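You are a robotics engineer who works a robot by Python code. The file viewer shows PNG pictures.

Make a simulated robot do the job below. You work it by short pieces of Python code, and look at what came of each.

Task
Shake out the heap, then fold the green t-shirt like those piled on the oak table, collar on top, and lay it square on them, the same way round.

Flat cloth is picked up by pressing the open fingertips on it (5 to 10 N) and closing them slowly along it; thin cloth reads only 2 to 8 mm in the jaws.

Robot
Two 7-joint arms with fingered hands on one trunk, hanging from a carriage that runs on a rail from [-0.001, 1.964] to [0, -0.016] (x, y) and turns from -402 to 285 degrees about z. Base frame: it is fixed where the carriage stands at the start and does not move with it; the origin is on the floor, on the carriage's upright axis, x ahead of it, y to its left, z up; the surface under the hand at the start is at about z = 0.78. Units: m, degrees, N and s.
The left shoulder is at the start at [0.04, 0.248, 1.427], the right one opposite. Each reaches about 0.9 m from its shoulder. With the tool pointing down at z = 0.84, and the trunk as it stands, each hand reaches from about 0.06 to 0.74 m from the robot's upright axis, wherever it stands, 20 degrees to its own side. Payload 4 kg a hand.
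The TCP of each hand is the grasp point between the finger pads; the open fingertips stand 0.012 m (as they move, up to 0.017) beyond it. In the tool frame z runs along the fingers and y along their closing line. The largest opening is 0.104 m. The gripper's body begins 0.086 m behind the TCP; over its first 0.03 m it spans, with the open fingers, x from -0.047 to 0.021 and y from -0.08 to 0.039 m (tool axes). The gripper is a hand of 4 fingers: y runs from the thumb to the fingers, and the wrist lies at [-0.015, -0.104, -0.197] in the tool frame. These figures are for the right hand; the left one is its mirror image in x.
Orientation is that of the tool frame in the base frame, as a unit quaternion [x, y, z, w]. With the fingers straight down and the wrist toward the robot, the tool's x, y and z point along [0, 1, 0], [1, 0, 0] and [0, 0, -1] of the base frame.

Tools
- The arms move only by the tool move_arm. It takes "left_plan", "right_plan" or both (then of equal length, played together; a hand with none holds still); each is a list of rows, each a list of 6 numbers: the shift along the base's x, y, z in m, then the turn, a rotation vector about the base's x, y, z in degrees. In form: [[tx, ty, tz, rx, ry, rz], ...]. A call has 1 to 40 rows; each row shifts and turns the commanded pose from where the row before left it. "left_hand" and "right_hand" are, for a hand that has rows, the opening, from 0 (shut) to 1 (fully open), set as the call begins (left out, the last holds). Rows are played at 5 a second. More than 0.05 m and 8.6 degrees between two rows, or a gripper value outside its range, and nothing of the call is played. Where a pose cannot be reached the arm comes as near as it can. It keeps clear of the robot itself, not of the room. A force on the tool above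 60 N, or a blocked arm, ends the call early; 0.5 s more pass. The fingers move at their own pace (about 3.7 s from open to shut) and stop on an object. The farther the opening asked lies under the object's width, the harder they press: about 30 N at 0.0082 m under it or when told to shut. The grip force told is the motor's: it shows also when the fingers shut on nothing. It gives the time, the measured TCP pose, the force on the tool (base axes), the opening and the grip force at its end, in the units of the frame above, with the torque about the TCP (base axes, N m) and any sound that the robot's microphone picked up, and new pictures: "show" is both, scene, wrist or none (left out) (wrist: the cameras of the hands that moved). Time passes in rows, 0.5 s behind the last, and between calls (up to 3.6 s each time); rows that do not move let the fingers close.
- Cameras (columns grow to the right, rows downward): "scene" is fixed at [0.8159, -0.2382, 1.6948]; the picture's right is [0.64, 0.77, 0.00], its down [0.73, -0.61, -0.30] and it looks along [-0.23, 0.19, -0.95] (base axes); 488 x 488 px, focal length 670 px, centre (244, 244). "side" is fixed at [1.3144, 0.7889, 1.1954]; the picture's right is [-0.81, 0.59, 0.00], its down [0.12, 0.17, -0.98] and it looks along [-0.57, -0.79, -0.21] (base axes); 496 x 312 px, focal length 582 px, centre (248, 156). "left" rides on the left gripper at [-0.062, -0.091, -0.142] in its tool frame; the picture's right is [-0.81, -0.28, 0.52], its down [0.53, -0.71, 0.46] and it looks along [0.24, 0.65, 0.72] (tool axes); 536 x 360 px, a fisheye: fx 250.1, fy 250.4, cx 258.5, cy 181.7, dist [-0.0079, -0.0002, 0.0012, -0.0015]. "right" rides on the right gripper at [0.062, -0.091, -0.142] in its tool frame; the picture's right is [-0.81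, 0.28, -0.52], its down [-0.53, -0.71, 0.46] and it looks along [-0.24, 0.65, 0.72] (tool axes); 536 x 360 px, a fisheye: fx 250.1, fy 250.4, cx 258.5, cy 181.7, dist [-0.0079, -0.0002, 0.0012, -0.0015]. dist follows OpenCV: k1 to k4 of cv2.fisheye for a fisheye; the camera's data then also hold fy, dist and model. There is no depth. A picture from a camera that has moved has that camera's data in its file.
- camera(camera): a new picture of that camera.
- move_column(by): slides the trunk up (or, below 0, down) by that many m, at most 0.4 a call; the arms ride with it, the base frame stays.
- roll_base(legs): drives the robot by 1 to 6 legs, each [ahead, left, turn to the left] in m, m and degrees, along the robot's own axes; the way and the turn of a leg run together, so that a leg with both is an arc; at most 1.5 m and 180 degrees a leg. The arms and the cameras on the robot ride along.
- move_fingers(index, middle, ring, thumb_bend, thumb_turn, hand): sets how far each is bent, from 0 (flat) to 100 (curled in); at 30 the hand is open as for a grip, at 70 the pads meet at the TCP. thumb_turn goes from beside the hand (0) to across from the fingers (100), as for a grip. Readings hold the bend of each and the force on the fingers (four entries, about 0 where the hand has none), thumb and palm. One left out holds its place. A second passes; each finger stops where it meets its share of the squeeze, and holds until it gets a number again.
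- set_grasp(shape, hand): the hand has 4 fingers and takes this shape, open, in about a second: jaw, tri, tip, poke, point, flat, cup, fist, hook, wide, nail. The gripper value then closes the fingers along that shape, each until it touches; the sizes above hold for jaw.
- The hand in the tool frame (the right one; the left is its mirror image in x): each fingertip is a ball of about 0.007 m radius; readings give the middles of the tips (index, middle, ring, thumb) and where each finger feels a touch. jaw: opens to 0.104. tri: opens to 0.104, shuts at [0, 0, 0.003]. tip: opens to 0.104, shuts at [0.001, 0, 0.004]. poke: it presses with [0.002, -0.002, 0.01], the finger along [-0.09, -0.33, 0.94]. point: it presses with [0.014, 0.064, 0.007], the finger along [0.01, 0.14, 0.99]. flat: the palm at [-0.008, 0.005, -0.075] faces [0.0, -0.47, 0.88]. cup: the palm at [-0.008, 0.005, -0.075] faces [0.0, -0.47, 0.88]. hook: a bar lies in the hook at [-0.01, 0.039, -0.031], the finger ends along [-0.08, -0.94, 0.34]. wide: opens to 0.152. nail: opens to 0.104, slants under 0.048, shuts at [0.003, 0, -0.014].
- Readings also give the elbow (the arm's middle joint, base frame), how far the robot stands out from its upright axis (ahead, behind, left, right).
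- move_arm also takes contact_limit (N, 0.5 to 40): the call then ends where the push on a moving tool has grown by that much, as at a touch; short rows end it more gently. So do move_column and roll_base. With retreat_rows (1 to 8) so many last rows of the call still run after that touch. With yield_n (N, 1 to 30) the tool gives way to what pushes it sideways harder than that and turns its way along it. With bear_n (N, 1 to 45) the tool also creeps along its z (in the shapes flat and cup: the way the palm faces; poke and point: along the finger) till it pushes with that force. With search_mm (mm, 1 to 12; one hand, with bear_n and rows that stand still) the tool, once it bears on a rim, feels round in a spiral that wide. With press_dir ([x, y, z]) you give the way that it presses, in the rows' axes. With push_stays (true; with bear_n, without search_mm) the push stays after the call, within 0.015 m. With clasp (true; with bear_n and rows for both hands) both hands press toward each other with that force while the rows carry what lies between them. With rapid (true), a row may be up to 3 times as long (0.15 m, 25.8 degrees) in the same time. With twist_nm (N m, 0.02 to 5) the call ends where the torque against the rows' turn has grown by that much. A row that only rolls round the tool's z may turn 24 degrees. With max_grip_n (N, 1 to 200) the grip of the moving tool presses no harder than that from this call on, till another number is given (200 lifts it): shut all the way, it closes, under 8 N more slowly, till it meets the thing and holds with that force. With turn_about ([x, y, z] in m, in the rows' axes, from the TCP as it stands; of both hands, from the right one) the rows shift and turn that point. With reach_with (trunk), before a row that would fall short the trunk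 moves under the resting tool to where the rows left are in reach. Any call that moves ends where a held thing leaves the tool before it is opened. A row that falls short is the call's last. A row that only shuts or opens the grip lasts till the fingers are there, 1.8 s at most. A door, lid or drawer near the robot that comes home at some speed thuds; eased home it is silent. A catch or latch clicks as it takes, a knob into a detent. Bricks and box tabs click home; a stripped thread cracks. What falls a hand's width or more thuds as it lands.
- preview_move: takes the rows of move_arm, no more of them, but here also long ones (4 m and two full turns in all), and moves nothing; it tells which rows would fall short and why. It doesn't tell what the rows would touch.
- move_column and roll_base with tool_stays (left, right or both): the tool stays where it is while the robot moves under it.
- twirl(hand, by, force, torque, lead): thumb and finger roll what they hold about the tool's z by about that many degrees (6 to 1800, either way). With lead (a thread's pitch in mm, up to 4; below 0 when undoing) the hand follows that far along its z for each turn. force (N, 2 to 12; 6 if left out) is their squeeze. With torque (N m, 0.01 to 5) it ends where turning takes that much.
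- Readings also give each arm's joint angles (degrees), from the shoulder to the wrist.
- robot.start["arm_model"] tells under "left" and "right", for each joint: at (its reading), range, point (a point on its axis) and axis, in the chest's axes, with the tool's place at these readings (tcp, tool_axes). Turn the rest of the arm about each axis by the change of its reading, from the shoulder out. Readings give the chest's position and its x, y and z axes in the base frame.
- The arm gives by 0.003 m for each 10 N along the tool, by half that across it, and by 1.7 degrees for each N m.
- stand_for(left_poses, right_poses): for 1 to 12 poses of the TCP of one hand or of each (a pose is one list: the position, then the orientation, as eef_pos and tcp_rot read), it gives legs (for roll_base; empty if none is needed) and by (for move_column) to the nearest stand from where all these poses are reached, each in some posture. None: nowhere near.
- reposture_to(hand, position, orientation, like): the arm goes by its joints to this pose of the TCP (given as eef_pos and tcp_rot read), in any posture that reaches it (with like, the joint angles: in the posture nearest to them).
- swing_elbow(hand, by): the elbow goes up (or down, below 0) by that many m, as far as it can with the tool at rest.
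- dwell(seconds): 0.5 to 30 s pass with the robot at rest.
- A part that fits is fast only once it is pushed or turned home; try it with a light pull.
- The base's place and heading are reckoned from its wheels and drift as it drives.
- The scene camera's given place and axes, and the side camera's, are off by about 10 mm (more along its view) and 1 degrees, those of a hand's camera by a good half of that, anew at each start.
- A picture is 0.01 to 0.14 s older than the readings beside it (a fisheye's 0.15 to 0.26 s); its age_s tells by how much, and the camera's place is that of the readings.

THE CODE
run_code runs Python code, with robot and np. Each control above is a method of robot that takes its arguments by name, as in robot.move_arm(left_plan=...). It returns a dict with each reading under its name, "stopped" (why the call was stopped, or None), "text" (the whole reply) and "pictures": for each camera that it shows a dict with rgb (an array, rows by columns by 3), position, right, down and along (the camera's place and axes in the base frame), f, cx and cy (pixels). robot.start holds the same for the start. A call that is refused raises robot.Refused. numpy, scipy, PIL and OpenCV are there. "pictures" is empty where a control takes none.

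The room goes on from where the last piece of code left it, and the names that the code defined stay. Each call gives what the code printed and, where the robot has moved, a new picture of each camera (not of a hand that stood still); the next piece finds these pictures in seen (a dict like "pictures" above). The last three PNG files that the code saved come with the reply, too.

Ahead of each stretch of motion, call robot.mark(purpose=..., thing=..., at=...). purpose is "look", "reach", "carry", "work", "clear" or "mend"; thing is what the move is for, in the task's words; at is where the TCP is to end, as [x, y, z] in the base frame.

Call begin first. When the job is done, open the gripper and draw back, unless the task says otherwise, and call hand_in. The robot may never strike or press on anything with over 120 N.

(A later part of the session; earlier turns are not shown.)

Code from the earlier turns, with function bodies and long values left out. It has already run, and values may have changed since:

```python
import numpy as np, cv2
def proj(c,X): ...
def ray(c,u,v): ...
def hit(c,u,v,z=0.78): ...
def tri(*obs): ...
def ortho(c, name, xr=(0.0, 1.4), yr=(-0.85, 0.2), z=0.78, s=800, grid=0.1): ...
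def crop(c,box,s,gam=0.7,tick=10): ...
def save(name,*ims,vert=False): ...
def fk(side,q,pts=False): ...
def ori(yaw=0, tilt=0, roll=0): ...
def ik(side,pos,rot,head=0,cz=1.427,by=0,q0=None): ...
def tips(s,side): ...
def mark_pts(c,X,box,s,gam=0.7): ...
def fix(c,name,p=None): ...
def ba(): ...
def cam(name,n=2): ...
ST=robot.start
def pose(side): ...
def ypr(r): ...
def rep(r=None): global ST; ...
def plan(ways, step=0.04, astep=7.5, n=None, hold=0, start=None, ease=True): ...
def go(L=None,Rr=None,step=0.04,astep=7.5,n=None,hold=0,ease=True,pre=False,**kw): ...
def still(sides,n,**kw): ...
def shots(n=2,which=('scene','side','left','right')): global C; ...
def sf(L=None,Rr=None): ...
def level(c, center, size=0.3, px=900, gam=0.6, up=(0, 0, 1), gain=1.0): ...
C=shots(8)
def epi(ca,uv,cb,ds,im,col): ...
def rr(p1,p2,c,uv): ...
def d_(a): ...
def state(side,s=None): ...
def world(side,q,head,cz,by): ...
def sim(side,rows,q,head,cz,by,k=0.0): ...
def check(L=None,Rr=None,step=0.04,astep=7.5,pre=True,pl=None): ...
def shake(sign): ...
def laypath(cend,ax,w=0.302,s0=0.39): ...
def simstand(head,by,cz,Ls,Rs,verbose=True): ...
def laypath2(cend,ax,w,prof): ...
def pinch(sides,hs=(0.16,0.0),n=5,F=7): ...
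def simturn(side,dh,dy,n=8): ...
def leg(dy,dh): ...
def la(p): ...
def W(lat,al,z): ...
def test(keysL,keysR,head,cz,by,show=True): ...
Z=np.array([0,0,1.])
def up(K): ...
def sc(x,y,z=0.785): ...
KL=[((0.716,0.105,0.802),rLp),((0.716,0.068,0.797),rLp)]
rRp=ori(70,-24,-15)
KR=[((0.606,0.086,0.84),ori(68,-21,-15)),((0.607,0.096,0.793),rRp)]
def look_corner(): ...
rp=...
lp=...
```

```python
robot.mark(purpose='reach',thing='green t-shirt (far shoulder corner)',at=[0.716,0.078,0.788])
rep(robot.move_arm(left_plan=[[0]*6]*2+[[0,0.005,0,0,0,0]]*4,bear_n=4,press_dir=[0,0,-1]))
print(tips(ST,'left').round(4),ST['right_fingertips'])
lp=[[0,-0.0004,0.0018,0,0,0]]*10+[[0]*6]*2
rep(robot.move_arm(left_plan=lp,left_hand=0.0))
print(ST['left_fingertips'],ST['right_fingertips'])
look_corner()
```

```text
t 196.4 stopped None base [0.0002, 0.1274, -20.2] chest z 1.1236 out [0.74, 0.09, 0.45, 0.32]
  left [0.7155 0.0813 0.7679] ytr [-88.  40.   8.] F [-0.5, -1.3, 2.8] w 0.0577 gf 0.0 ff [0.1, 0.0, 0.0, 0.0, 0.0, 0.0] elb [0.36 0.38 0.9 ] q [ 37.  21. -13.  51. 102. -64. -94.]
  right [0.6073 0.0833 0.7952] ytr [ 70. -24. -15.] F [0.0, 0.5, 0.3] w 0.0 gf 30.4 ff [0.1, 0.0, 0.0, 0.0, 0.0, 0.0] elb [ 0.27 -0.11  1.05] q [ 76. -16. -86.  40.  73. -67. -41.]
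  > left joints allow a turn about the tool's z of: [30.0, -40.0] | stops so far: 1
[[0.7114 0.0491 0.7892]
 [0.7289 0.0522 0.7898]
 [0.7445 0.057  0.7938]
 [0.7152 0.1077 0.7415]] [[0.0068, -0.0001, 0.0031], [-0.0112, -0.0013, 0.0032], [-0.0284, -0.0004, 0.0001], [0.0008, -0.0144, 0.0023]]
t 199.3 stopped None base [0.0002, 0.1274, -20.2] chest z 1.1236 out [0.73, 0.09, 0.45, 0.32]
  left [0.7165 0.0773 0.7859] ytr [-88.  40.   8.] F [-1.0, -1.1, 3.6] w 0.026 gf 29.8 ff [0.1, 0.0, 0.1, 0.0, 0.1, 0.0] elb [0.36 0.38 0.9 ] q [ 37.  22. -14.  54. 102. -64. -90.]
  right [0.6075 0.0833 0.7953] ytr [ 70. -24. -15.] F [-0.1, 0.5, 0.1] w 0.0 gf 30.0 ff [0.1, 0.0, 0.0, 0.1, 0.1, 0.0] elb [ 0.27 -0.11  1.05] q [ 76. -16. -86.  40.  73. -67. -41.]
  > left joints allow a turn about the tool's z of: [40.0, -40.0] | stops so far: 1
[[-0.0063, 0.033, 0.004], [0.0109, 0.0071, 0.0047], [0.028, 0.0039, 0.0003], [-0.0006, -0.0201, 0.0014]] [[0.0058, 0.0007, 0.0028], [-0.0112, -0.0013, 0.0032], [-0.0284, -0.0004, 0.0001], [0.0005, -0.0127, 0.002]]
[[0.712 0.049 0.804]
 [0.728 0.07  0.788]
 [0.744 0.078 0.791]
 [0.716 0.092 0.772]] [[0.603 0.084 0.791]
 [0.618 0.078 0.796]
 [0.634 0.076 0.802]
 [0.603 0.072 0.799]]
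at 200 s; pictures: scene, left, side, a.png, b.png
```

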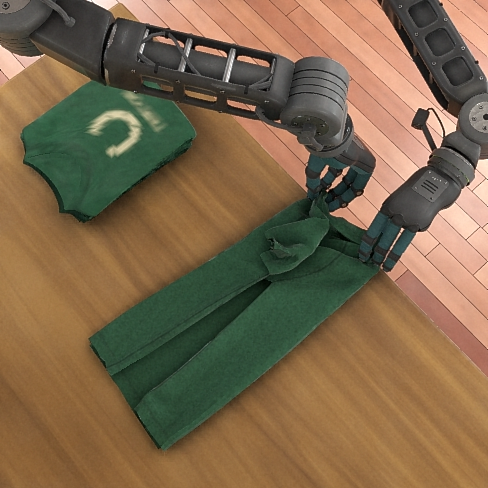

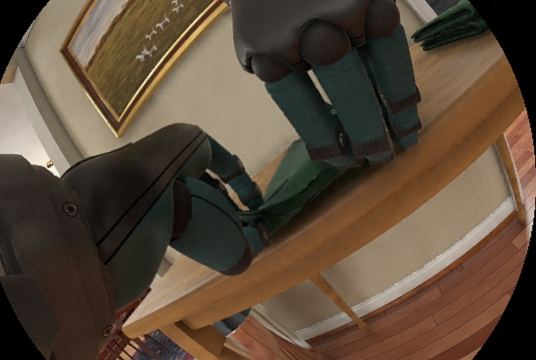

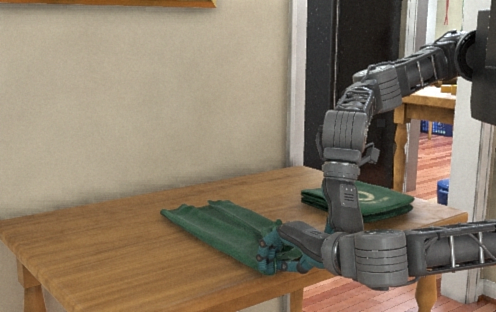

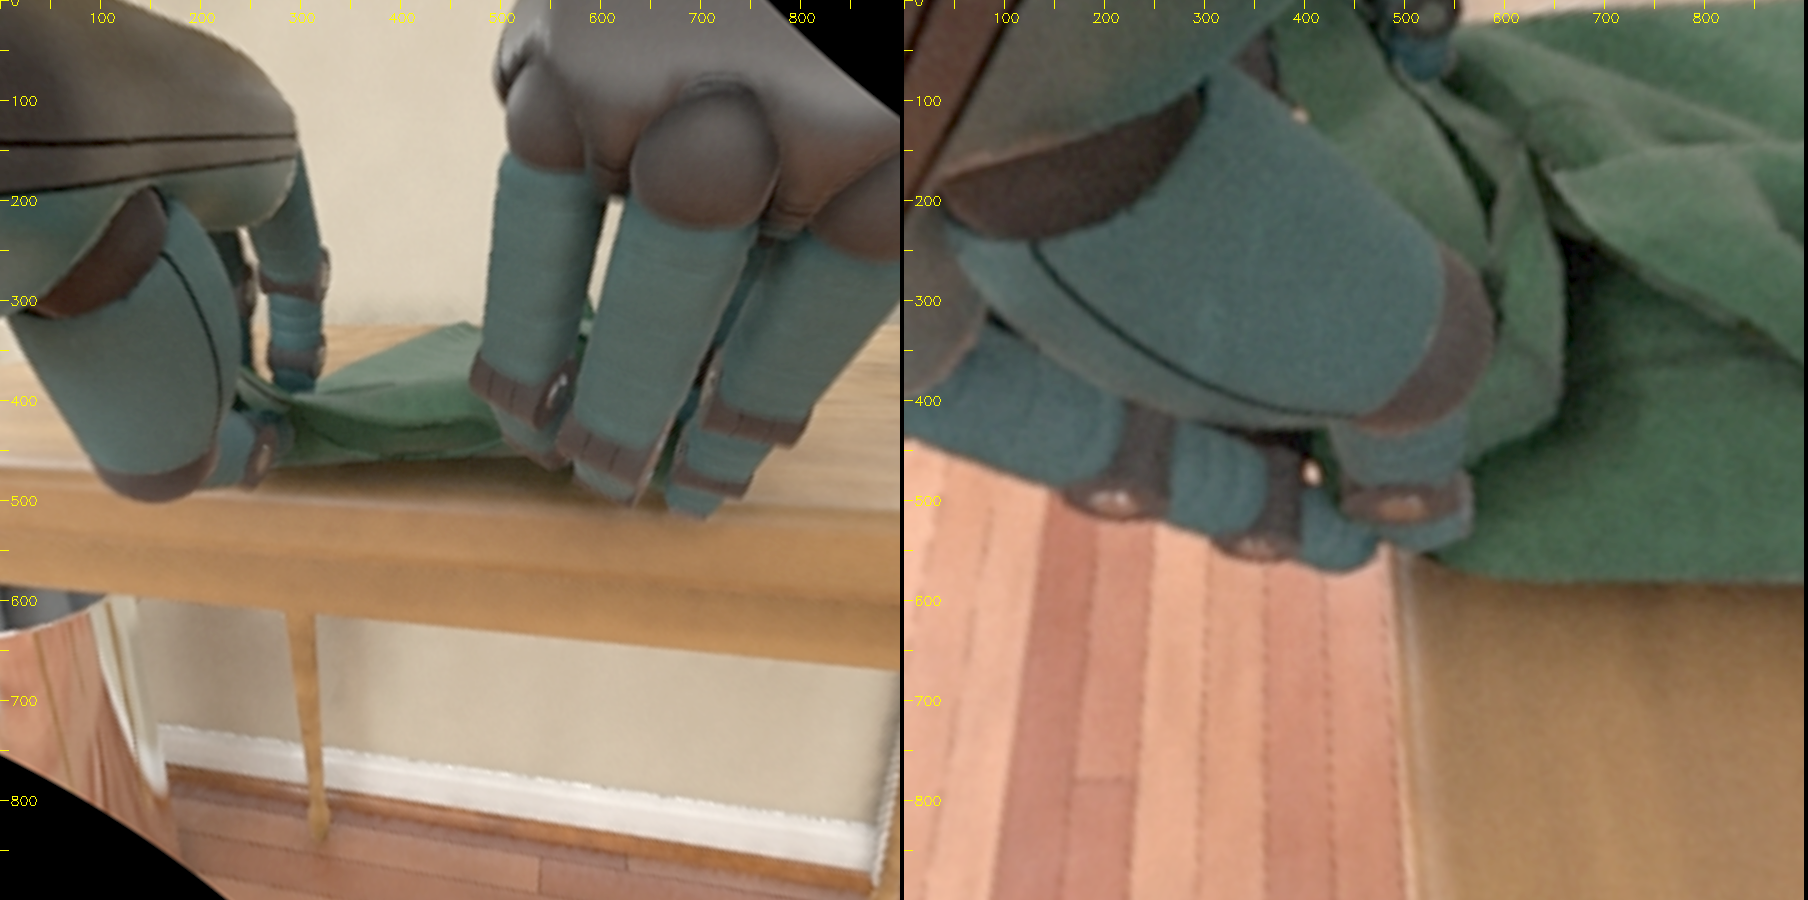

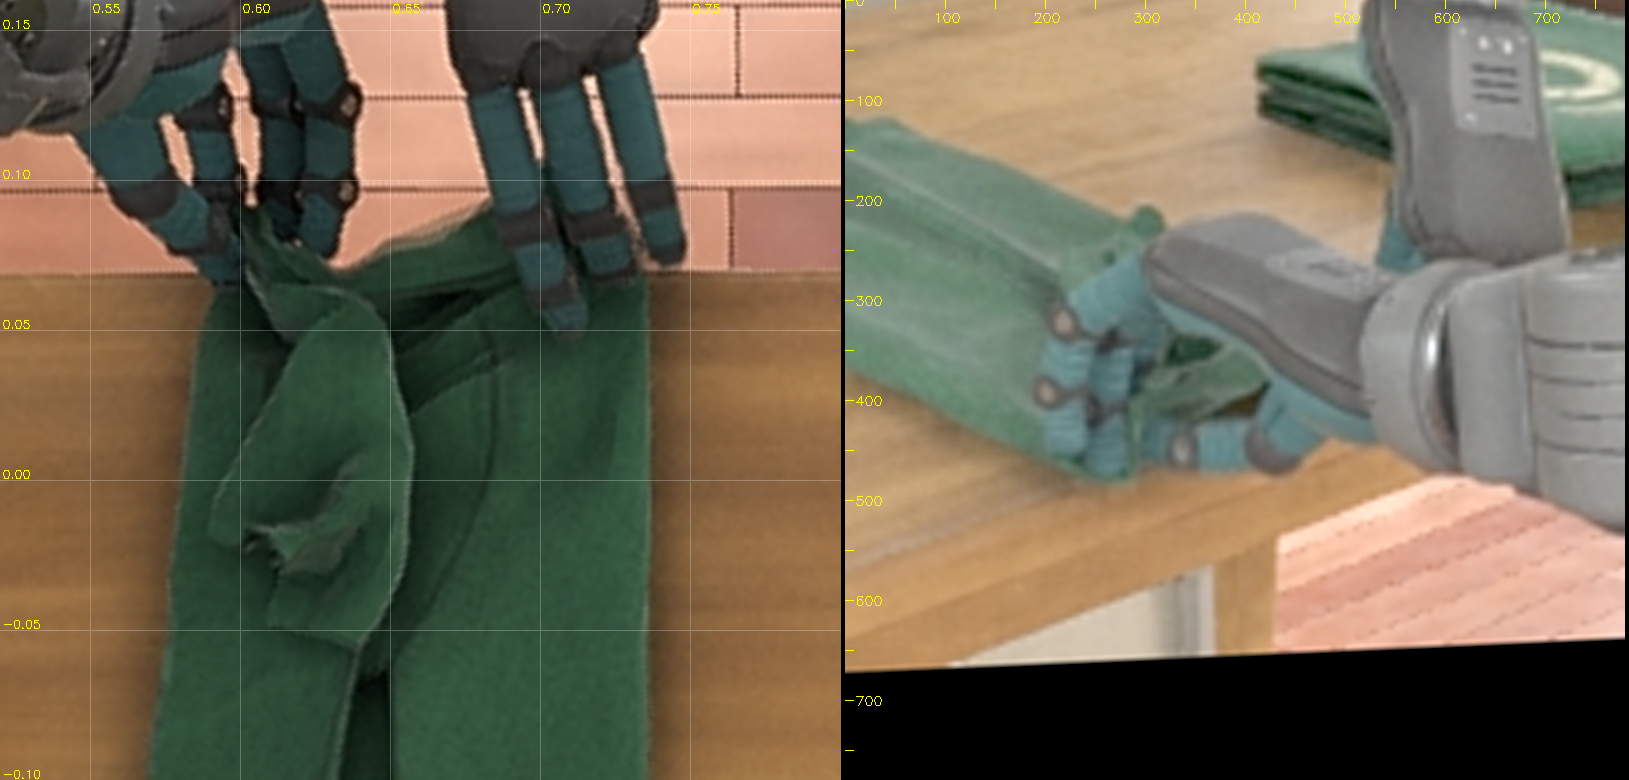

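```python
rep(robot.dwell(seconds=0.5))
print(ST['left_fingertips'],ST['right_fingertips'])
shots(3)
save('a.png',level(C['left'],(0.715,0.08,0.79),0.12,800,gam=0.6,gain=1.3)['t'],level(C['side'],(0.715,0.08,0.79),0.14,800,gam=0.6,gain=1.3)['t'])
save('b.png',ortho(C['scene'],None,(0.45,0.85),(-0.40,0.16),z=0.79,s=1800,grid=0.05))
```

```text
t 200.4 stopped None base [0.0002, 0.1274, -20.2] chest z 1.1236 out [0.73, 0.09, 0.45, 0.32]
  left [0.7165 0.0773 0.7879] ytr [-88.  40.   8.] F [-0.6, -1.1, 5.5] w 0.0074 gf 30.2 ff [0.0, 0.1, 0.0, 0.0, 0.0, 0.0] elb [0.36 0.38 0.9 ] q [ 37.  22. -13.  55. 102. -64. -90.]
  right [0.6076 0.0831 0.7955] ytr [ 70. -24. -15.] F [-0.1, 0.5, 0.3] w 0.0 gf 30.2 ff [0.1, 0.0, 0.1, 0.1, 0.0, 0.0] elb [ 0.27 -0.11  1.05] q [ 76. -16. -86.  40.  73. -67. -41.]
  > stops so far: 1
[[-0.0061, 0.0185, 0.0033], [0.0114, 0.002, 0.0053], [0.0279, 0.0038, 0.0003], [-0.0043, 0.0039, -0.0031]] [[0.0058, 0.0007, 0.0028], [-0.0112, -0.0013, 0.0032], [-0.0284, -0.0004, 0.0001], [0.0005, -0.0127, 0.002]]
at 200 s; pictures: scene, side, a.png, b.png
```

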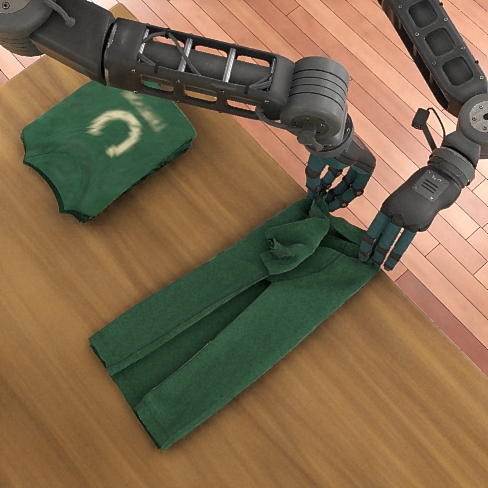

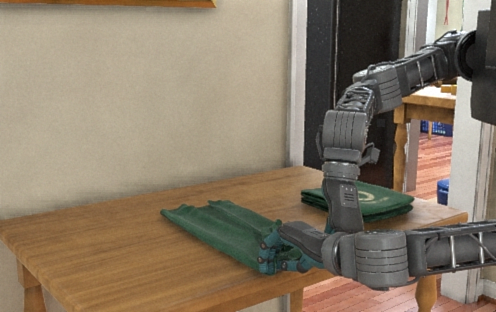

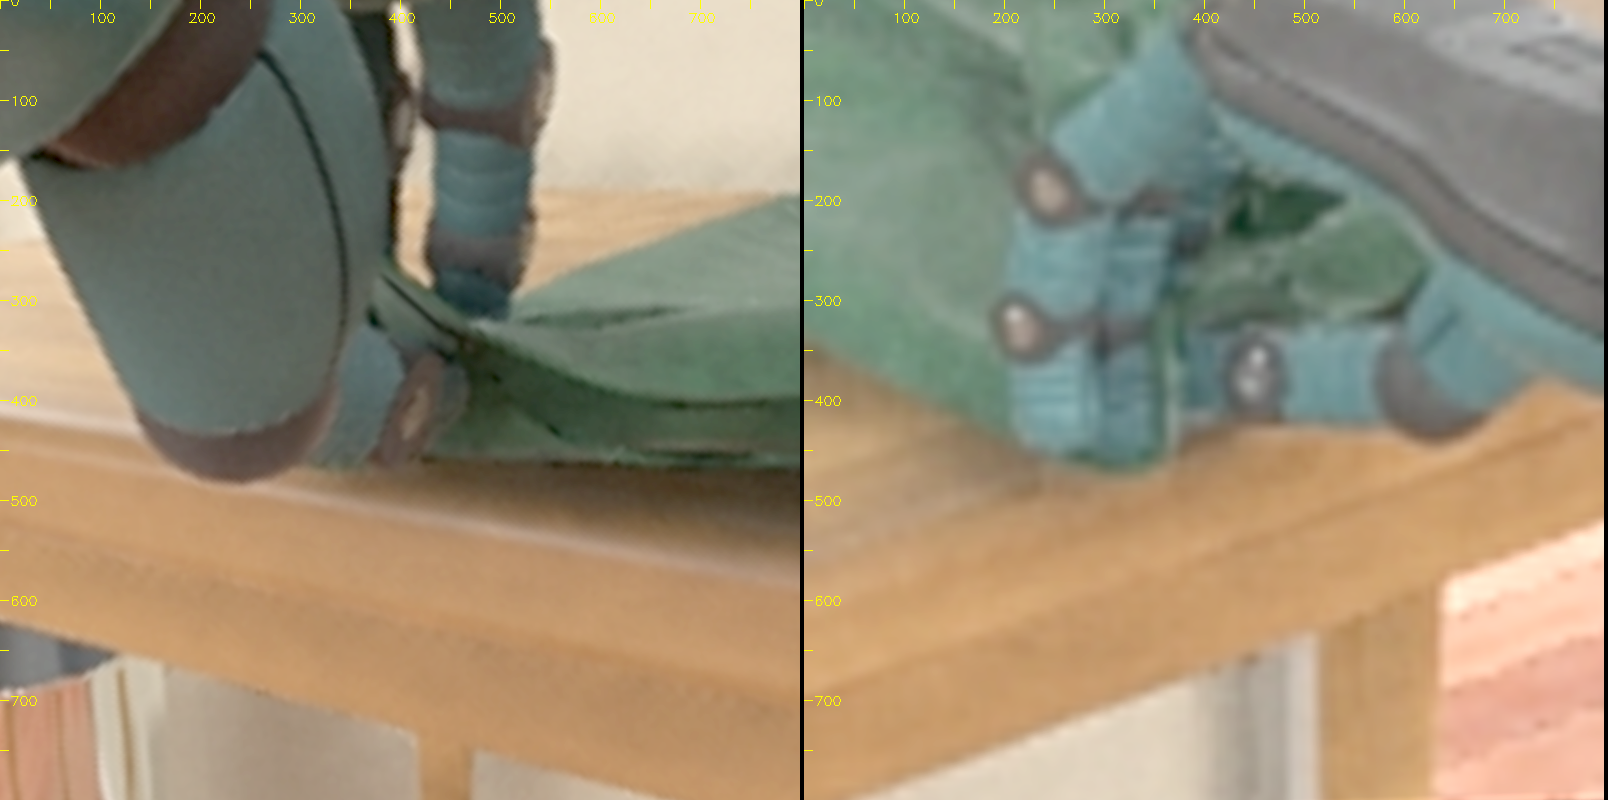

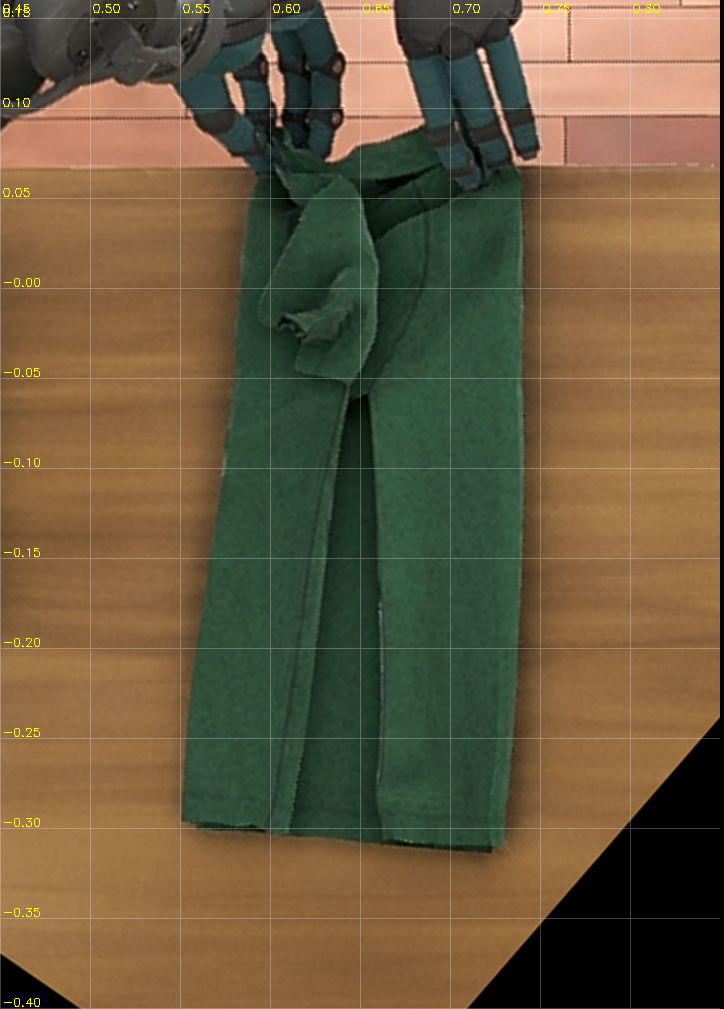

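```python
KL=[((0.711,0.082,0.825),ori(-87,38,8)),((0.690,0.095,0.885),ori(-84,33,9)),((0.683,0.088,0.94),ori(-80,27,10))]
KR=[((0.600,0.085,0.832),ori(70,-22,-15)),((0.578,0.095,0.892),ori(70,-17,-15)),((0.570,0.088,0.948),ori(70,-11,-15))]
check(KL,KR,step=0.025)
robot.mark(purpose='work',thing='green t-shirt (half fold)',at=[0.683,-0.175,0.815])
go(KL,KR,step=0.022,astep=5,hold=1)
print(ST['left_fingertips'],ST['right_fingertips'])
shots(3)
save('a.png',level(C['side'],(0.63,0.0,0.86),0.45,1000,gam=0.65,gain=1.2)['t'])
save('b.png',ortho(C['scene'],None,(0.45,0.85),(-0.36,0.20),z=0.785,s=1800,grid=0.05))
```

```text
left rows 8 elbow min y 0.388 min z 0.899 | wrist min y 0.265 min z 0.885 | err 0.000 end q [ 39.  37. -21.  91.  80. -59. -43.] elbow [0.37 0.46 0.94]
right rows 8 elbow min y -0.204 min z 1.058 | wrist min y 0.039 min z 1.026 | err 0.000 end q [ 84.   0. -76.  72.  78. -72. -27.] elbow [ 0.27 -0.2   1.1 ]
every row is in reach
t 202.9 stopped None base [0.0002, 0.1274, -20.2] chest z 1.124 out [0.7, 0.09, 0.51, 0.31]
  left [0.6824 0.0884 0.9366] ytr [-79.  27.  10.] F [-0.8, -0.1, 0.3] w 0.0059 gf 30.0 ff [0.0, 0.0, 0.0, 0.1, 0.0, 0.0] elb [0.37 0.46 0.93] q [ 39.  37. -21.  92.  79. -59. -42.]
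  right [0.569  0.0883 0.9487] ytr [ 70. -11. -15.] F [0.0, 0.3, -0.4] w 0.0 gf 29.8 ff [0.1, 0.0, 0.1, 0.0, 0.0, 0.1] elb [ 0.26 -0.21  1.12] q [ 89.   1. -83.  72.  84. -67. -26.]
  > left joints allow a turn about the tool's z of: [140.0, -80.0] | right joints allow a turn about the tool's z of: [130.0, -50.0] | stops so far: 1
[[-0.0061, 0.0201, 0.0033], [0.0104, -0.0051, 0.0027], [0.0284, 0.0026, -0.0002], [-0.0053, 0.0049, -0.0042]] [[0.0066, 0.0012, 0.0034], [-0.0112, -0.0013, 0.0032], [-0.0284, -0.0004, 0.0001], [0.0005, -0.0127, 0.002]]
at 203 s; pictures: scene, right, left, side, a.png, b.png
```

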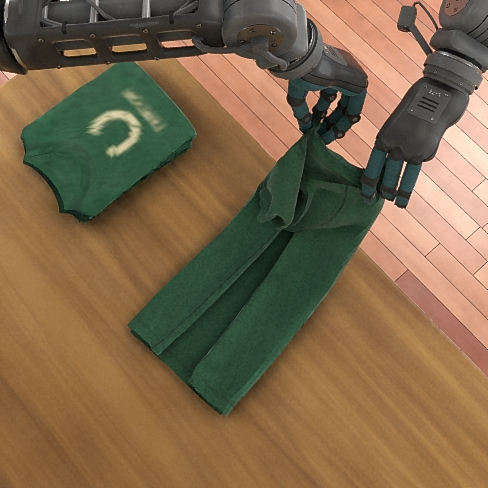

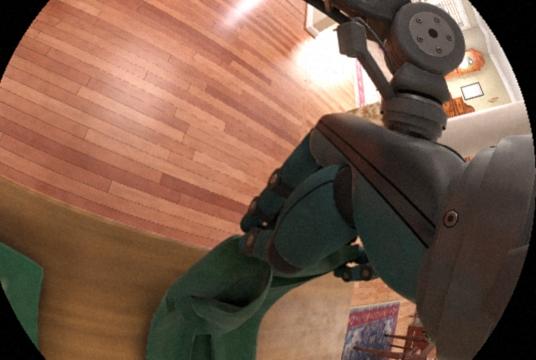

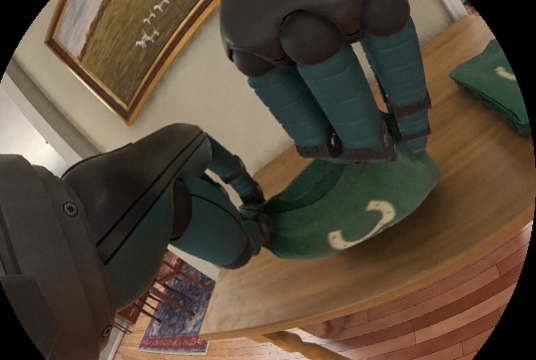

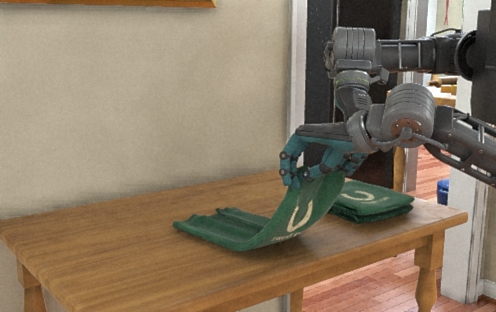

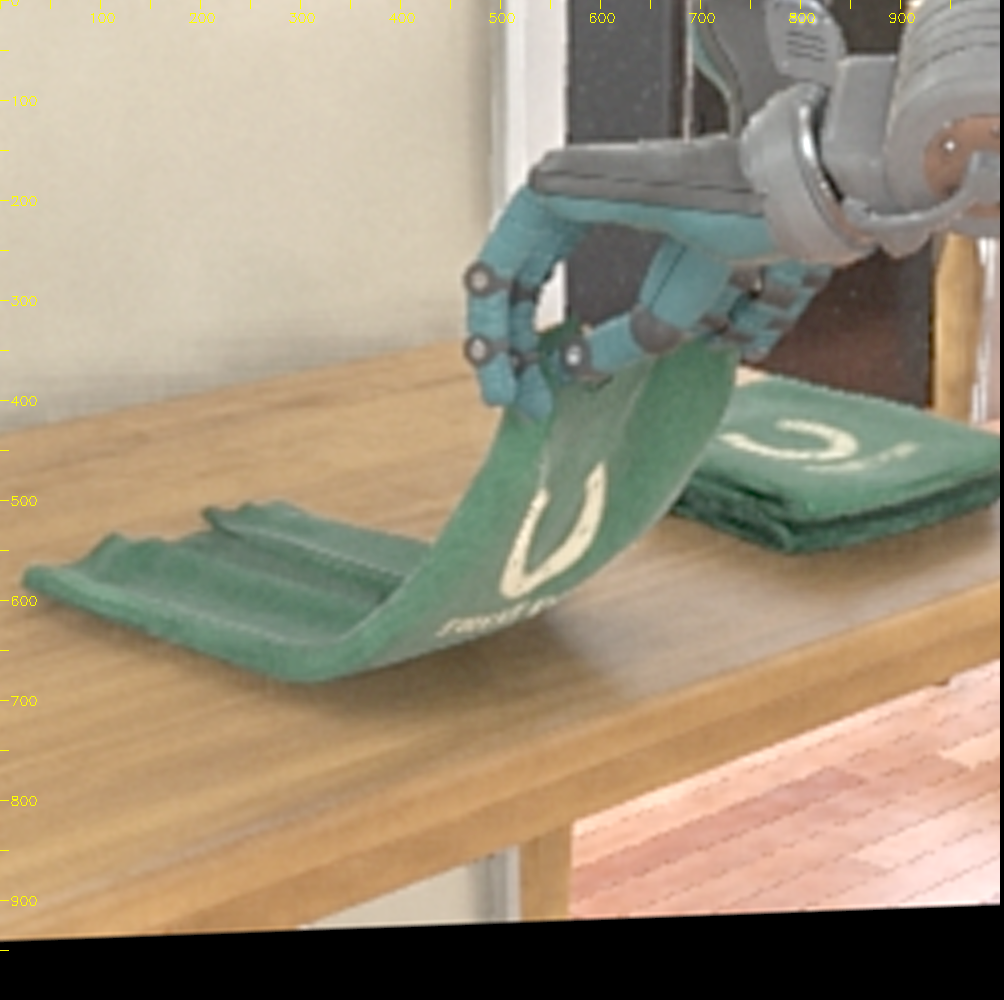

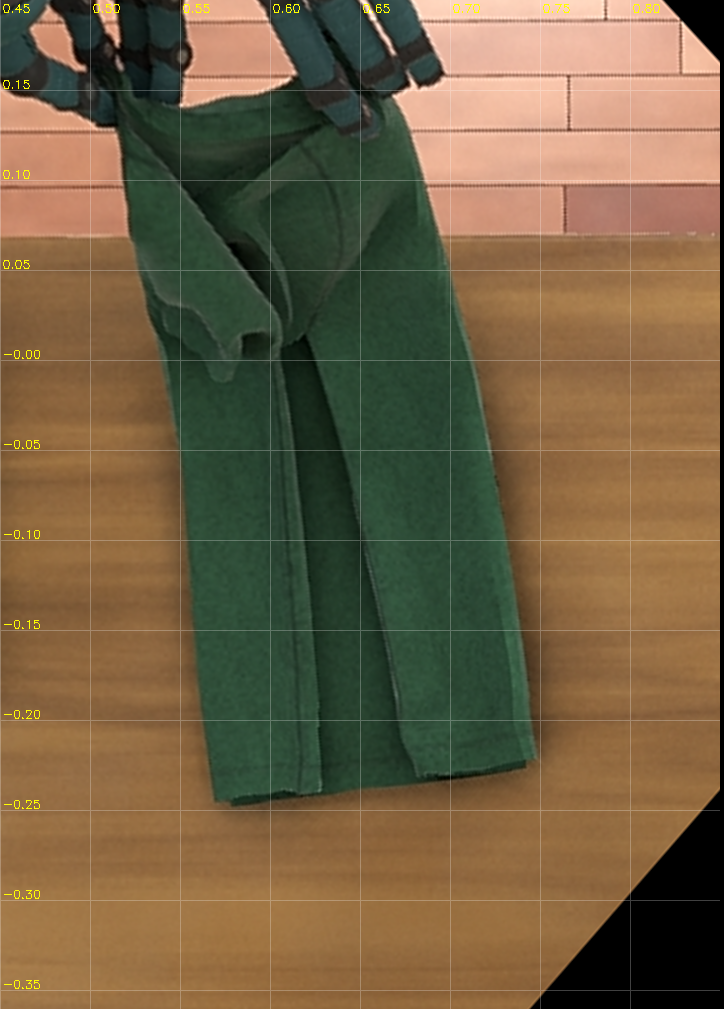

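```python
H0=np.array([0.6585,-0.234,0]); A2=d_(97); L2=d_(7)
def F(lat,al,z): return H0+lat*L2+al*A2+z*Z
def foldway(pts):
    KL=[];KR=[]
    for al,h,yl,tl,yr,tr in pts:
        rl=ori(yl,tl,12); rr=ori(yr,tr,-13)
        KL.append((F(0.047,al,0.781+h)-rl.apply([-0.005,0.012,0]),rl)); KR.append((F(-0.062,al,0.789+h)-rr.apply([0.003,-0.006,0]),rr))
    return KL,KR
pts=[(0.215,0.158,-74,17,70,-3),(0.15,0.128,-68,9,70,5),(0.095,0.08,-62,2,69,11),(0.058,0.045,-57,-3,68,15)]
KL,KR=foldway(pts+[(0.035,0.03,-55,-3,68,15)])
print([k[0].round(3) for k in KL],[k[0].round(3) for k in KR])
check(KL,KR,step=0.03)
qL0=state('left')[0]; qR0=state('right')[0]
KLp=[((0.70,-0.20,0.795),ori(-50,0,5)),((0.66,-0.10,1.05),ori(-50,15,5))]; KRp=[((0.59,-0.215,0.80),ori(55,0,-5)),((0.55,-0.11,1.05),ori(55,15,-5))]
for head,by in ((-20,0.127),(-20,0.07),(-26,0.127),(-30,0.127),(-36,0.127),(-36,0.18)):
    print(head,by,np.round(test(KLp,KRp,head,1.12,by,False),3))
KLq=[((0.405,0.0,1.05),ori(-57,0,0)),((0.405,-0.19,0.84),ori(-57,0,0))]; KRq=[((0.285,0.0,1.05),ori(48,0,0)),((0.285,-0.19,0.84),ori(48,0,0))]
for head,by,cz in ((-20,0.127,1.25),(-30,0.127,1.25),(-36,0.2,1.25),(-40,0.30,1.25),(-30,0.127,1.35)):
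    print(head,by,cz); test(KLq,KRq,head,cz,by,True)
```

```text
[array([ 0.68 , -0.002,  0.936]), array([ 0.687, -0.066,  0.908]), array([ 0.692, -0.121,  0.862]), array([ 0.696, -0.158,  0.828]), array([ 0.698, -0.181,  0.813])] [array([ 0.576, -0.023,  0.947]), array([ 0.583, -0.088,  0.918]), array([ 0.59 , -0.143,  0.871]), array([ 0.595, -0.18 ,  0.836]), array([ 0.598, -0.203,  0.821])]
left rows 13 elbow min y 0.134 min z 0.936 | wrist min y -0.105 min z 1.020 | err 0.851 end q [130. -21.  -4.   4.  80.  -2. -66.] elbow [0.28 0.16 1.34]
right rows 13 elbow min y -0.343 min z 1.003 | wrist min y -0.332 min z 0.983 | err 0.000 end q [ 63.  29. -64.  60. 110. -58. -80.] elbow [ 0.16 -0.34  1.  ]
left hand would fall short: row 12, 13 (row 12: the arm is stretched; short by 0.004 m and 0.0 degrees; no clear posture reaches the last pose from here; it does with the tool turned by [-24.0, -17.0, -6.0] degrees about the base axes; with reach_with the robot looks for a place from which the rows are in reach)
-20 0.127 [ 0.021 10.    -0.37  76.   ]
-20 0.07 [ 0.   32.   -0.41 80.  ]
-26 0.127 [ 0.   18.   -0.35 79.  ]
-30 0.127 [ 0.   37.   -0.33 82.  ]
-36 0.127 [ 0.003 11.    -0.3   86.   ]
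-36 0.18 [ 0.017 10.    -0.26  82.   ]
-20 0.127 1.25
   left [0.4  0.   1.05] 0.0 0.0 [  38.   20.  -41.  129.   36. -101.   26.] [0.35 0.36 1.02]
   left [ 0.4  -0.19  0.84] 0.0 0.0 [ 35.  -1. -61.  84.  14. -68.  27.] [0.3  0.25 0.99]
   right [0.28 0.   1.05] 0.004 1.3 [ 85.  49. -85. 141.  73. -60.  27.] [ 0.1  -0.41  1.23]
   right [ 0.28 -0.19  0.84] 0.0 0.0 [  66.   73. -101.  122.   78.  -30.  -22.] [-0.04 -0.44  1.19]
-30 0.127 1.25
   left [0.4  0.   1.05] 0.0 0.0 [  31.   29.  -33.  138.   36. -104.   30.] [0.38 0.36 1.01]
   left [ 0.4  -0.19  0.84] 0.0 0.0 [ 30.   8. -55.  93.  12. -72.  31.] [0.33 0.25 0.98]
   right [0.28 0.   1.05] 0.0 0.0 [ 76.  37. -79. 135.  72. -65.  20.] [ 0.06 -0.39  1.19]
   right [ 0.28 -0.19  0.84] 0.0 0.0 [ 57.  59. -88. 115.  81. -40. -29.] [-0.08 -0.42  1.15]
-36 0.2 1.25
   left [0.4  0.   1.05] 0.0 0.0 [  34.   23.  -35.  131.   29. -106.   33.] [0.4  0.36 1.01]
   left [ 0.4  -0.19  0.84] 0.0 0.0 [ 35.   4. -53.  83.  10. -70.  33.] [0.34 0.26 0.99]
   right [0.28 0.   1.05] 0.0 0.0 [ 79.  43. -80. 129.  84. -60.   2.] [-0.02 -0.33  1.21]
   right [ 0.28 -0.19  0.84] 0.0 0.0 [ 58.  54. -83. 102.  95. -47. -48.] [-0.11 -0.33  1.14]
-40 0.3 1.25
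   left [0.4  0.   1.05] 0.0 0.0 [  41.   14.  -40.  117.   23. -104.   34.] [0.4  0.37 1.02]
   left [ 0.4  -0.19  0.84] 0.0 0.0 [ 45.  -8. -52.  58.  10. -62.  35.] [0.33 0.26 1.04]
   right [0.28 0.   1.05] 0.0 0.0 [ 78.  48. -78. 119.  97. -62. -20.] [-0.09 -0.24  1.21]
   right [ 0.28 -0.19  0.84] 0.0 0.0 [ 59.  47. -78.  82. 105. -57. -67.] [-0.11 -0.22  1.13]
-30 0.127 1.35
   left [0.4  0.   1.05] 0.0 0.0 [ 13.  28. -32. 134.  22. -90.  21.] [0.31 0.4  1.07]
   left [ 0.4  -0.19  0.84] 0.0 0.0 [ 21.   2. -48.  80.   3. -58.  23.] [0.27 0.25 1.05]
   right [0.28 0.   1.05] 0.0 0.0 [ 63.  38. -85. 132.  57. -59.  16.] [ 0.04 -0.38  1.23]
   right [ 0.28 -0.19  0.84] 0.0 0.0 [ 47.  52. -88. 102.  80. -33. -38.] [-0.07 -0.4   1.2 ]
at 203 s; pictures: scene, side
```

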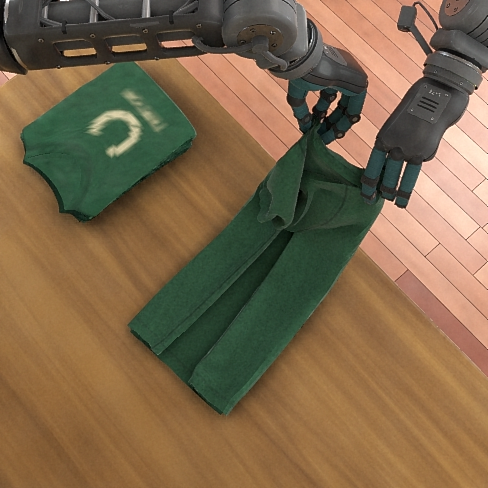

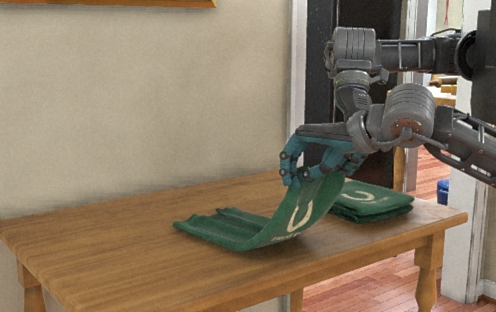

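```python
robot.mark(purpose='work',thing='green t-shirt (half fold)',at=[0.696,-0.158,0.828])
rep(robot.roll_base(legs=[leg(-0.027,-7.0)]))
pts=[(0.175,0.143,-74,14,68,1),(0.13,0.112,-67,7,70,7),(0.09,0.077,-62,2,69,11),(0.062,0.048,-57,-3,68,15)]
KL,KR=foldway(pts)
check(KL,KR,step=0.03,pre=False)
pv=robot.preview_move(**plan({'left':KL,'right':KR},0.022,5))['text'].split('\n')[0]; print(pv)
if pv.startswith('every row'):
    go(KL,KR,step=0.022,astep=5,hold=1)
print(ST['left_fingertips'],ST['right_fingertips'])
def look_pack(cx=0.65,cy=-0.13):
    shots(3)
    save('a.png',level(C['side'],(cx,cy,0.81),0.36,900,gam=0.65,gain=1.2)['t'],ortho(C['scene'],None,(cx-0.16,cx+0.16),(cy-0.18,cy+0.18),z=0.795,s=2500,grid=0.05))
    save('b.png',level(C['left'],(cx+0.02,cy-0.07,0.79),0.26,900,gam=0.65,gain=1.2)['t'],level(C['right'],(cx-0.03,cy-0.07,0.79),0.26,900,gam=0.65,gain=1.2)['t'])
    print(tips(ST,'left').round(3),tips(ST,'right').round(3))
look_pack()
```

```text
t 204.6 stopped None base [-0.0015, 0.1031, -27.0] chest z 1.1241 out [0.7, 0.09, 0.51, 0.31]
  left [ 0.6721 -0.0185  0.9363] ytr [-86.  27.  10.] F [-0.4, -0.2, -0.2] w 0.0059 gf 29.9 ff [0.0, 0.1, 0.0, 0.1, 0.0, 0.1] elb [0.4  0.38 0.93] q [ 38.  37. -21.  91.  80. -59. -42.]
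  right [ 0.5597 -0.0054  0.9485] ytr [ 63. -11. -15.] F [-0.1, -0.2, -0.4] w 0.0 gf 29.7 ff [0.1, 0.0, 0.1, 0.1, 0.0, 0.0] elb [ 0.22 -0.26  1.12] q [ 89.   1. -83.  72.  84. -67. -26.]
  > stops so far: 1
left rows 9 elbow min y 0.200 min z 0.938 | wrist min y -0.088 min z 1.031 | err 0.000 end q [ 61.   9. -46.  57.  33. -67.  -1.] elbow [0.42 0.2  0.98]
right rows 9 elbow min y -0.329 min z 1.008 | wrist min y -0.303 min z 1.001 | err 0.000 end q [ 66.  16. -66.  57. 106. -57. -75.] elbow [ 0.16 -0.33  1.01]
every row is in reach
t 207.8 stopped None base [-0.0016, 0.103, -27.0] chest z 1.1241 out [0.79, 0.09, 0.36, 0.39]
  left [ 0.6947 -0.155   0.8305] ytr [-57.  -3.  12.] F [-0.2, -0.4, -0.2] w 0.0059 gf 30.0 ff [0.1, 0.1, 0.1, 0.0, 0.0, 0.1] elb [0.42 0.2  0.98] q [ 60.   9. -45.  58.  32. -68.  -1.]
  right [ 0.5939 -0.1764  0.8383] ytr [ 68.  15. -13.] F [0.4, 0.1, -0.3] w 0.0 gf 30.3 ff [0.0, 0.1, 0.1, 0.0, 0.0, 0.0] elb [ 0.16 -0.33  1.01] q [ 66.  16. -65.  56. 105. -58. -76.]
  > left joints allow a turn about the tool's z of: [40.0, -80.0] | right joints allow a turn about the tool's z of: [30.0, -30.0] | stops so far: 1
[[-0.0061, 0.0201, 0.0033], [0.0106, -0.0051, 0.001], [0.0284, 0.0026, -0.0002], [-0.0043, 0.0044, -0.0029]] [[0.0066, 0.0012, 0.0034], [-0.0112, -0.0013, 0.0032], [-0.0284, -0.0004, 0.0001], [0.0005, -0.0127, 0.002]]
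[[ 0.701 -0.175  0.825]
 [ 0.701 -0.145  0.832]
 [ 0.72  -0.142  0.836]
 [ 0.693 -0.161  0.832]] [[ 0.59  -0.172  0.834]
 [ 0.604 -0.182  0.837]
 [ 0.619 -0.189  0.844]
 [ 0.589 -0.187  0.833]]
at 208 s; pictures: scene, right, left, side, a.png, b.png
```

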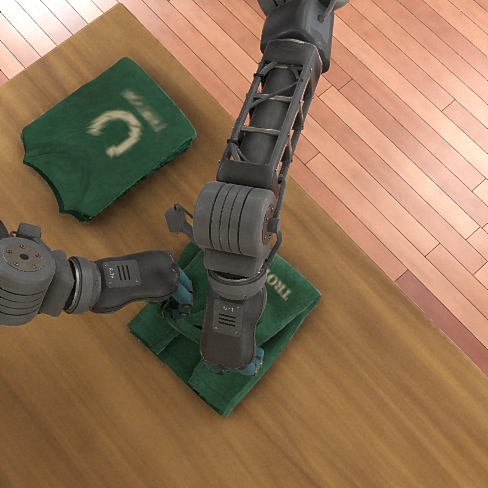

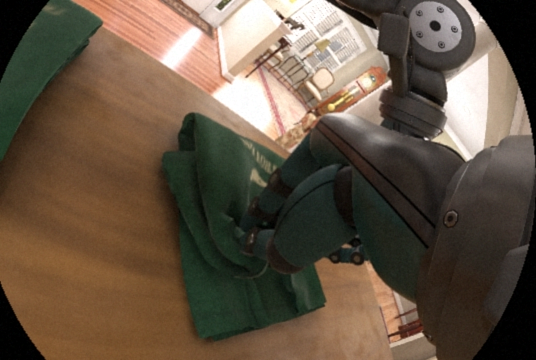

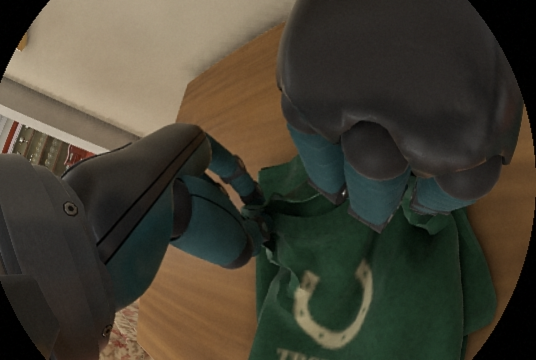

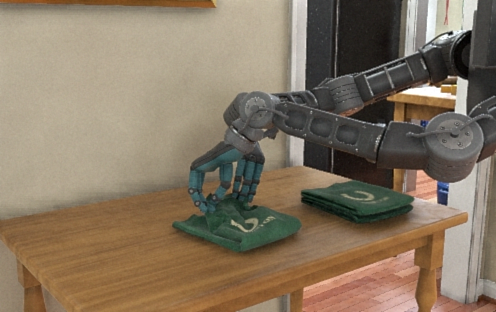

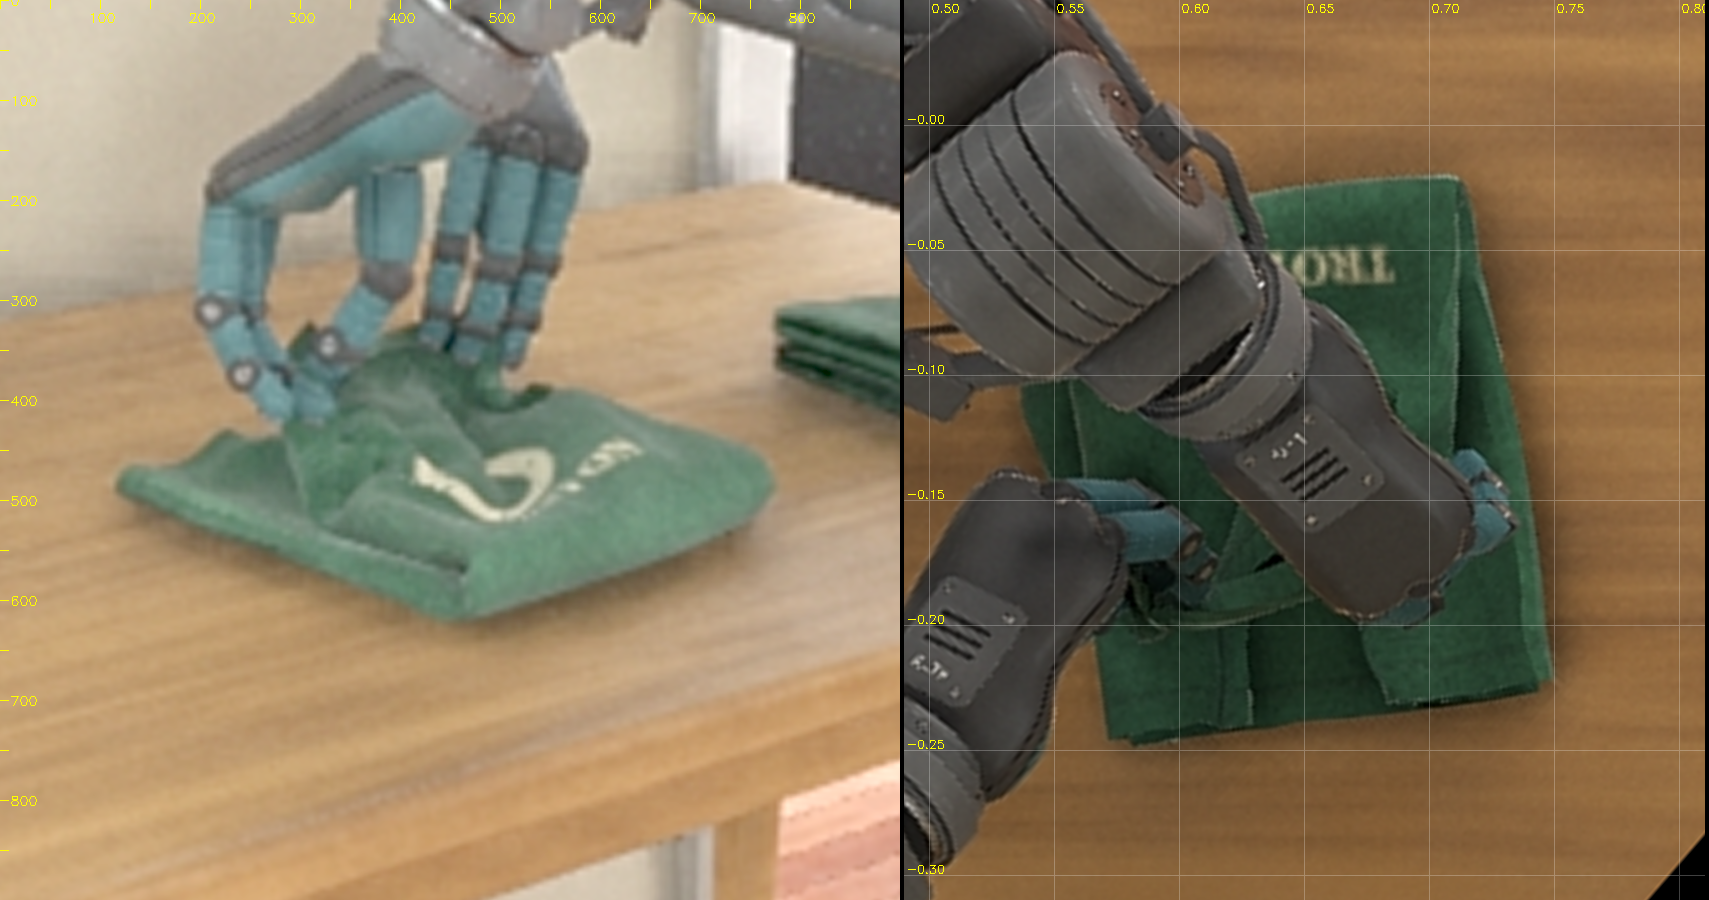

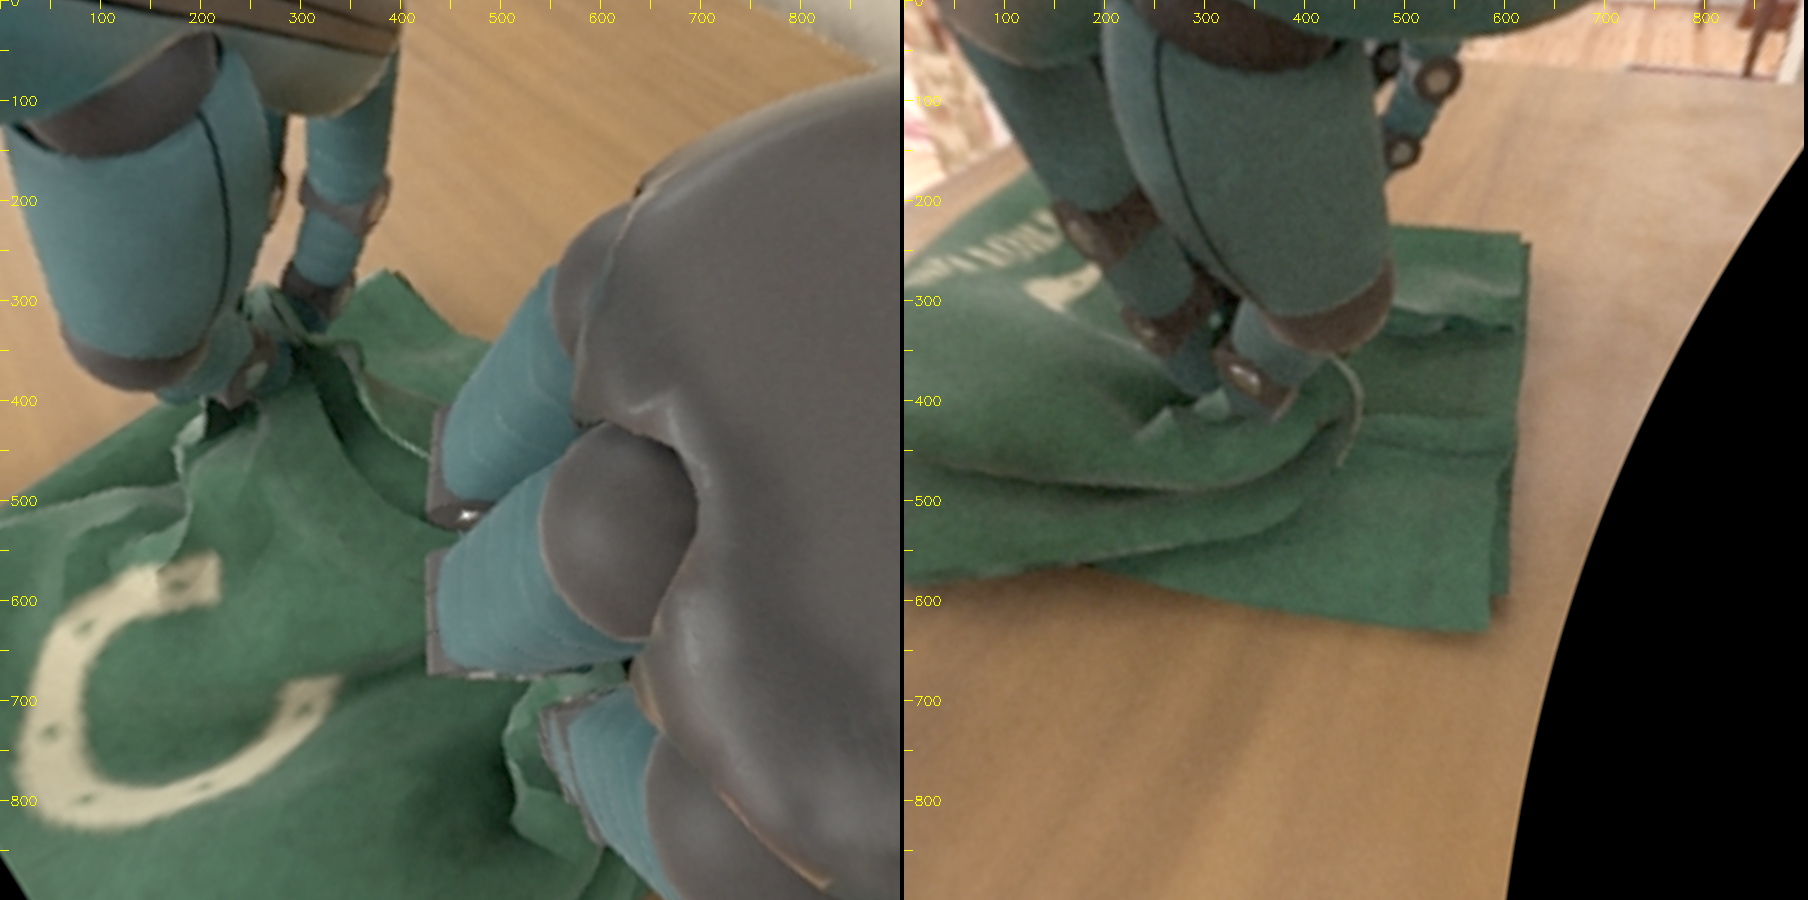

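```python
rl=ori(-56,-4,12); rr=ori(68,16,-13)
KL=[(F(0.057,0.035,0.781+0.031)-rl.apply([-0.005,0.012,0]),rl)]; KR=[(F(-0.060,0.033,0.789+0.031)-rr.apply([0.003,-0.006,0]),rr)]
print(KL[0][0],KR[0][0]); check(KL,KR)
robot.mark(purpose='work',thing='green t-shirt (half fold)',at=KL[0][0].tolist())
go(KL,KR,n=4,hold=1)
look_pack()
```

```text
[ 0.7082 -0.1797  0.8139] [ 0.5997 -0.2045  0.8223]
left rows 1 elbow min y 0.156 min z 1.008 | wrist min y -0.117 min z 1.017 | err 0.000 end q [ 65.   2. -46.  41.  32. -62.  -4.] elbow [0.41 0.16 1.01]
right rows 1 elbow min y -0.319 min z 1.004 | wrist min y -0.334 min z 0.981 | err 0.000 end q [ 66.  14. -63.  48. 108. -60. -83.] elbow [ 0.16 -0.32  1.  ]
every row is in reach
t 209.1 stopped None base [-0.0016, 0.103, -27.0] chest z 1.1241 out [0.81, 0.09, 0.32, 0.38]
  left [ 0.7083 -0.1793  0.8146] ytr [-56.  -4.  12.] F [-0.8, 0.0, -0.2] w 0.0059 gf 30.0 ff [0.0, 0.0, 0.0, 0.1, 0.0, 0.0] elb [0.41 0.15 1.01] q [ 65.   2. -46.  41.  32. -62.  -4.]
  right [ 0.5998 -0.2037  0.8231] ytr [ 68.  16. -13.] F [0.5, 0.6, -0.1] w 0.0 gf 30.0 ff [0.0, 0.0, 0.1, 0.0, 0.0, 0.0] elb [ 0.16 -0.32  1.  ] q [ 65.  14. -62.  49. 107. -60. -83.]
  > left joints allow a turn about the tool's z of: [20.0, -60.0] | right joints allow a turn about the tool's z of: [40.0, -20.0] | stops so far: 1
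[[ 0.715 -0.199  0.809]
 [ 0.714 -0.169  0.816]
 [ 0.733 -0.166  0.821]
 [ 0.707 -0.186  0.816]] [[ 0.595 -0.199  0.819]
 [ 0.61  -0.209  0.822]
 [ 0.625 -0.216  0.829]
 [ 0.595 -0.214  0.818]]
at 210 s; pictures: scene, right, left, side, a.png, b.png
```

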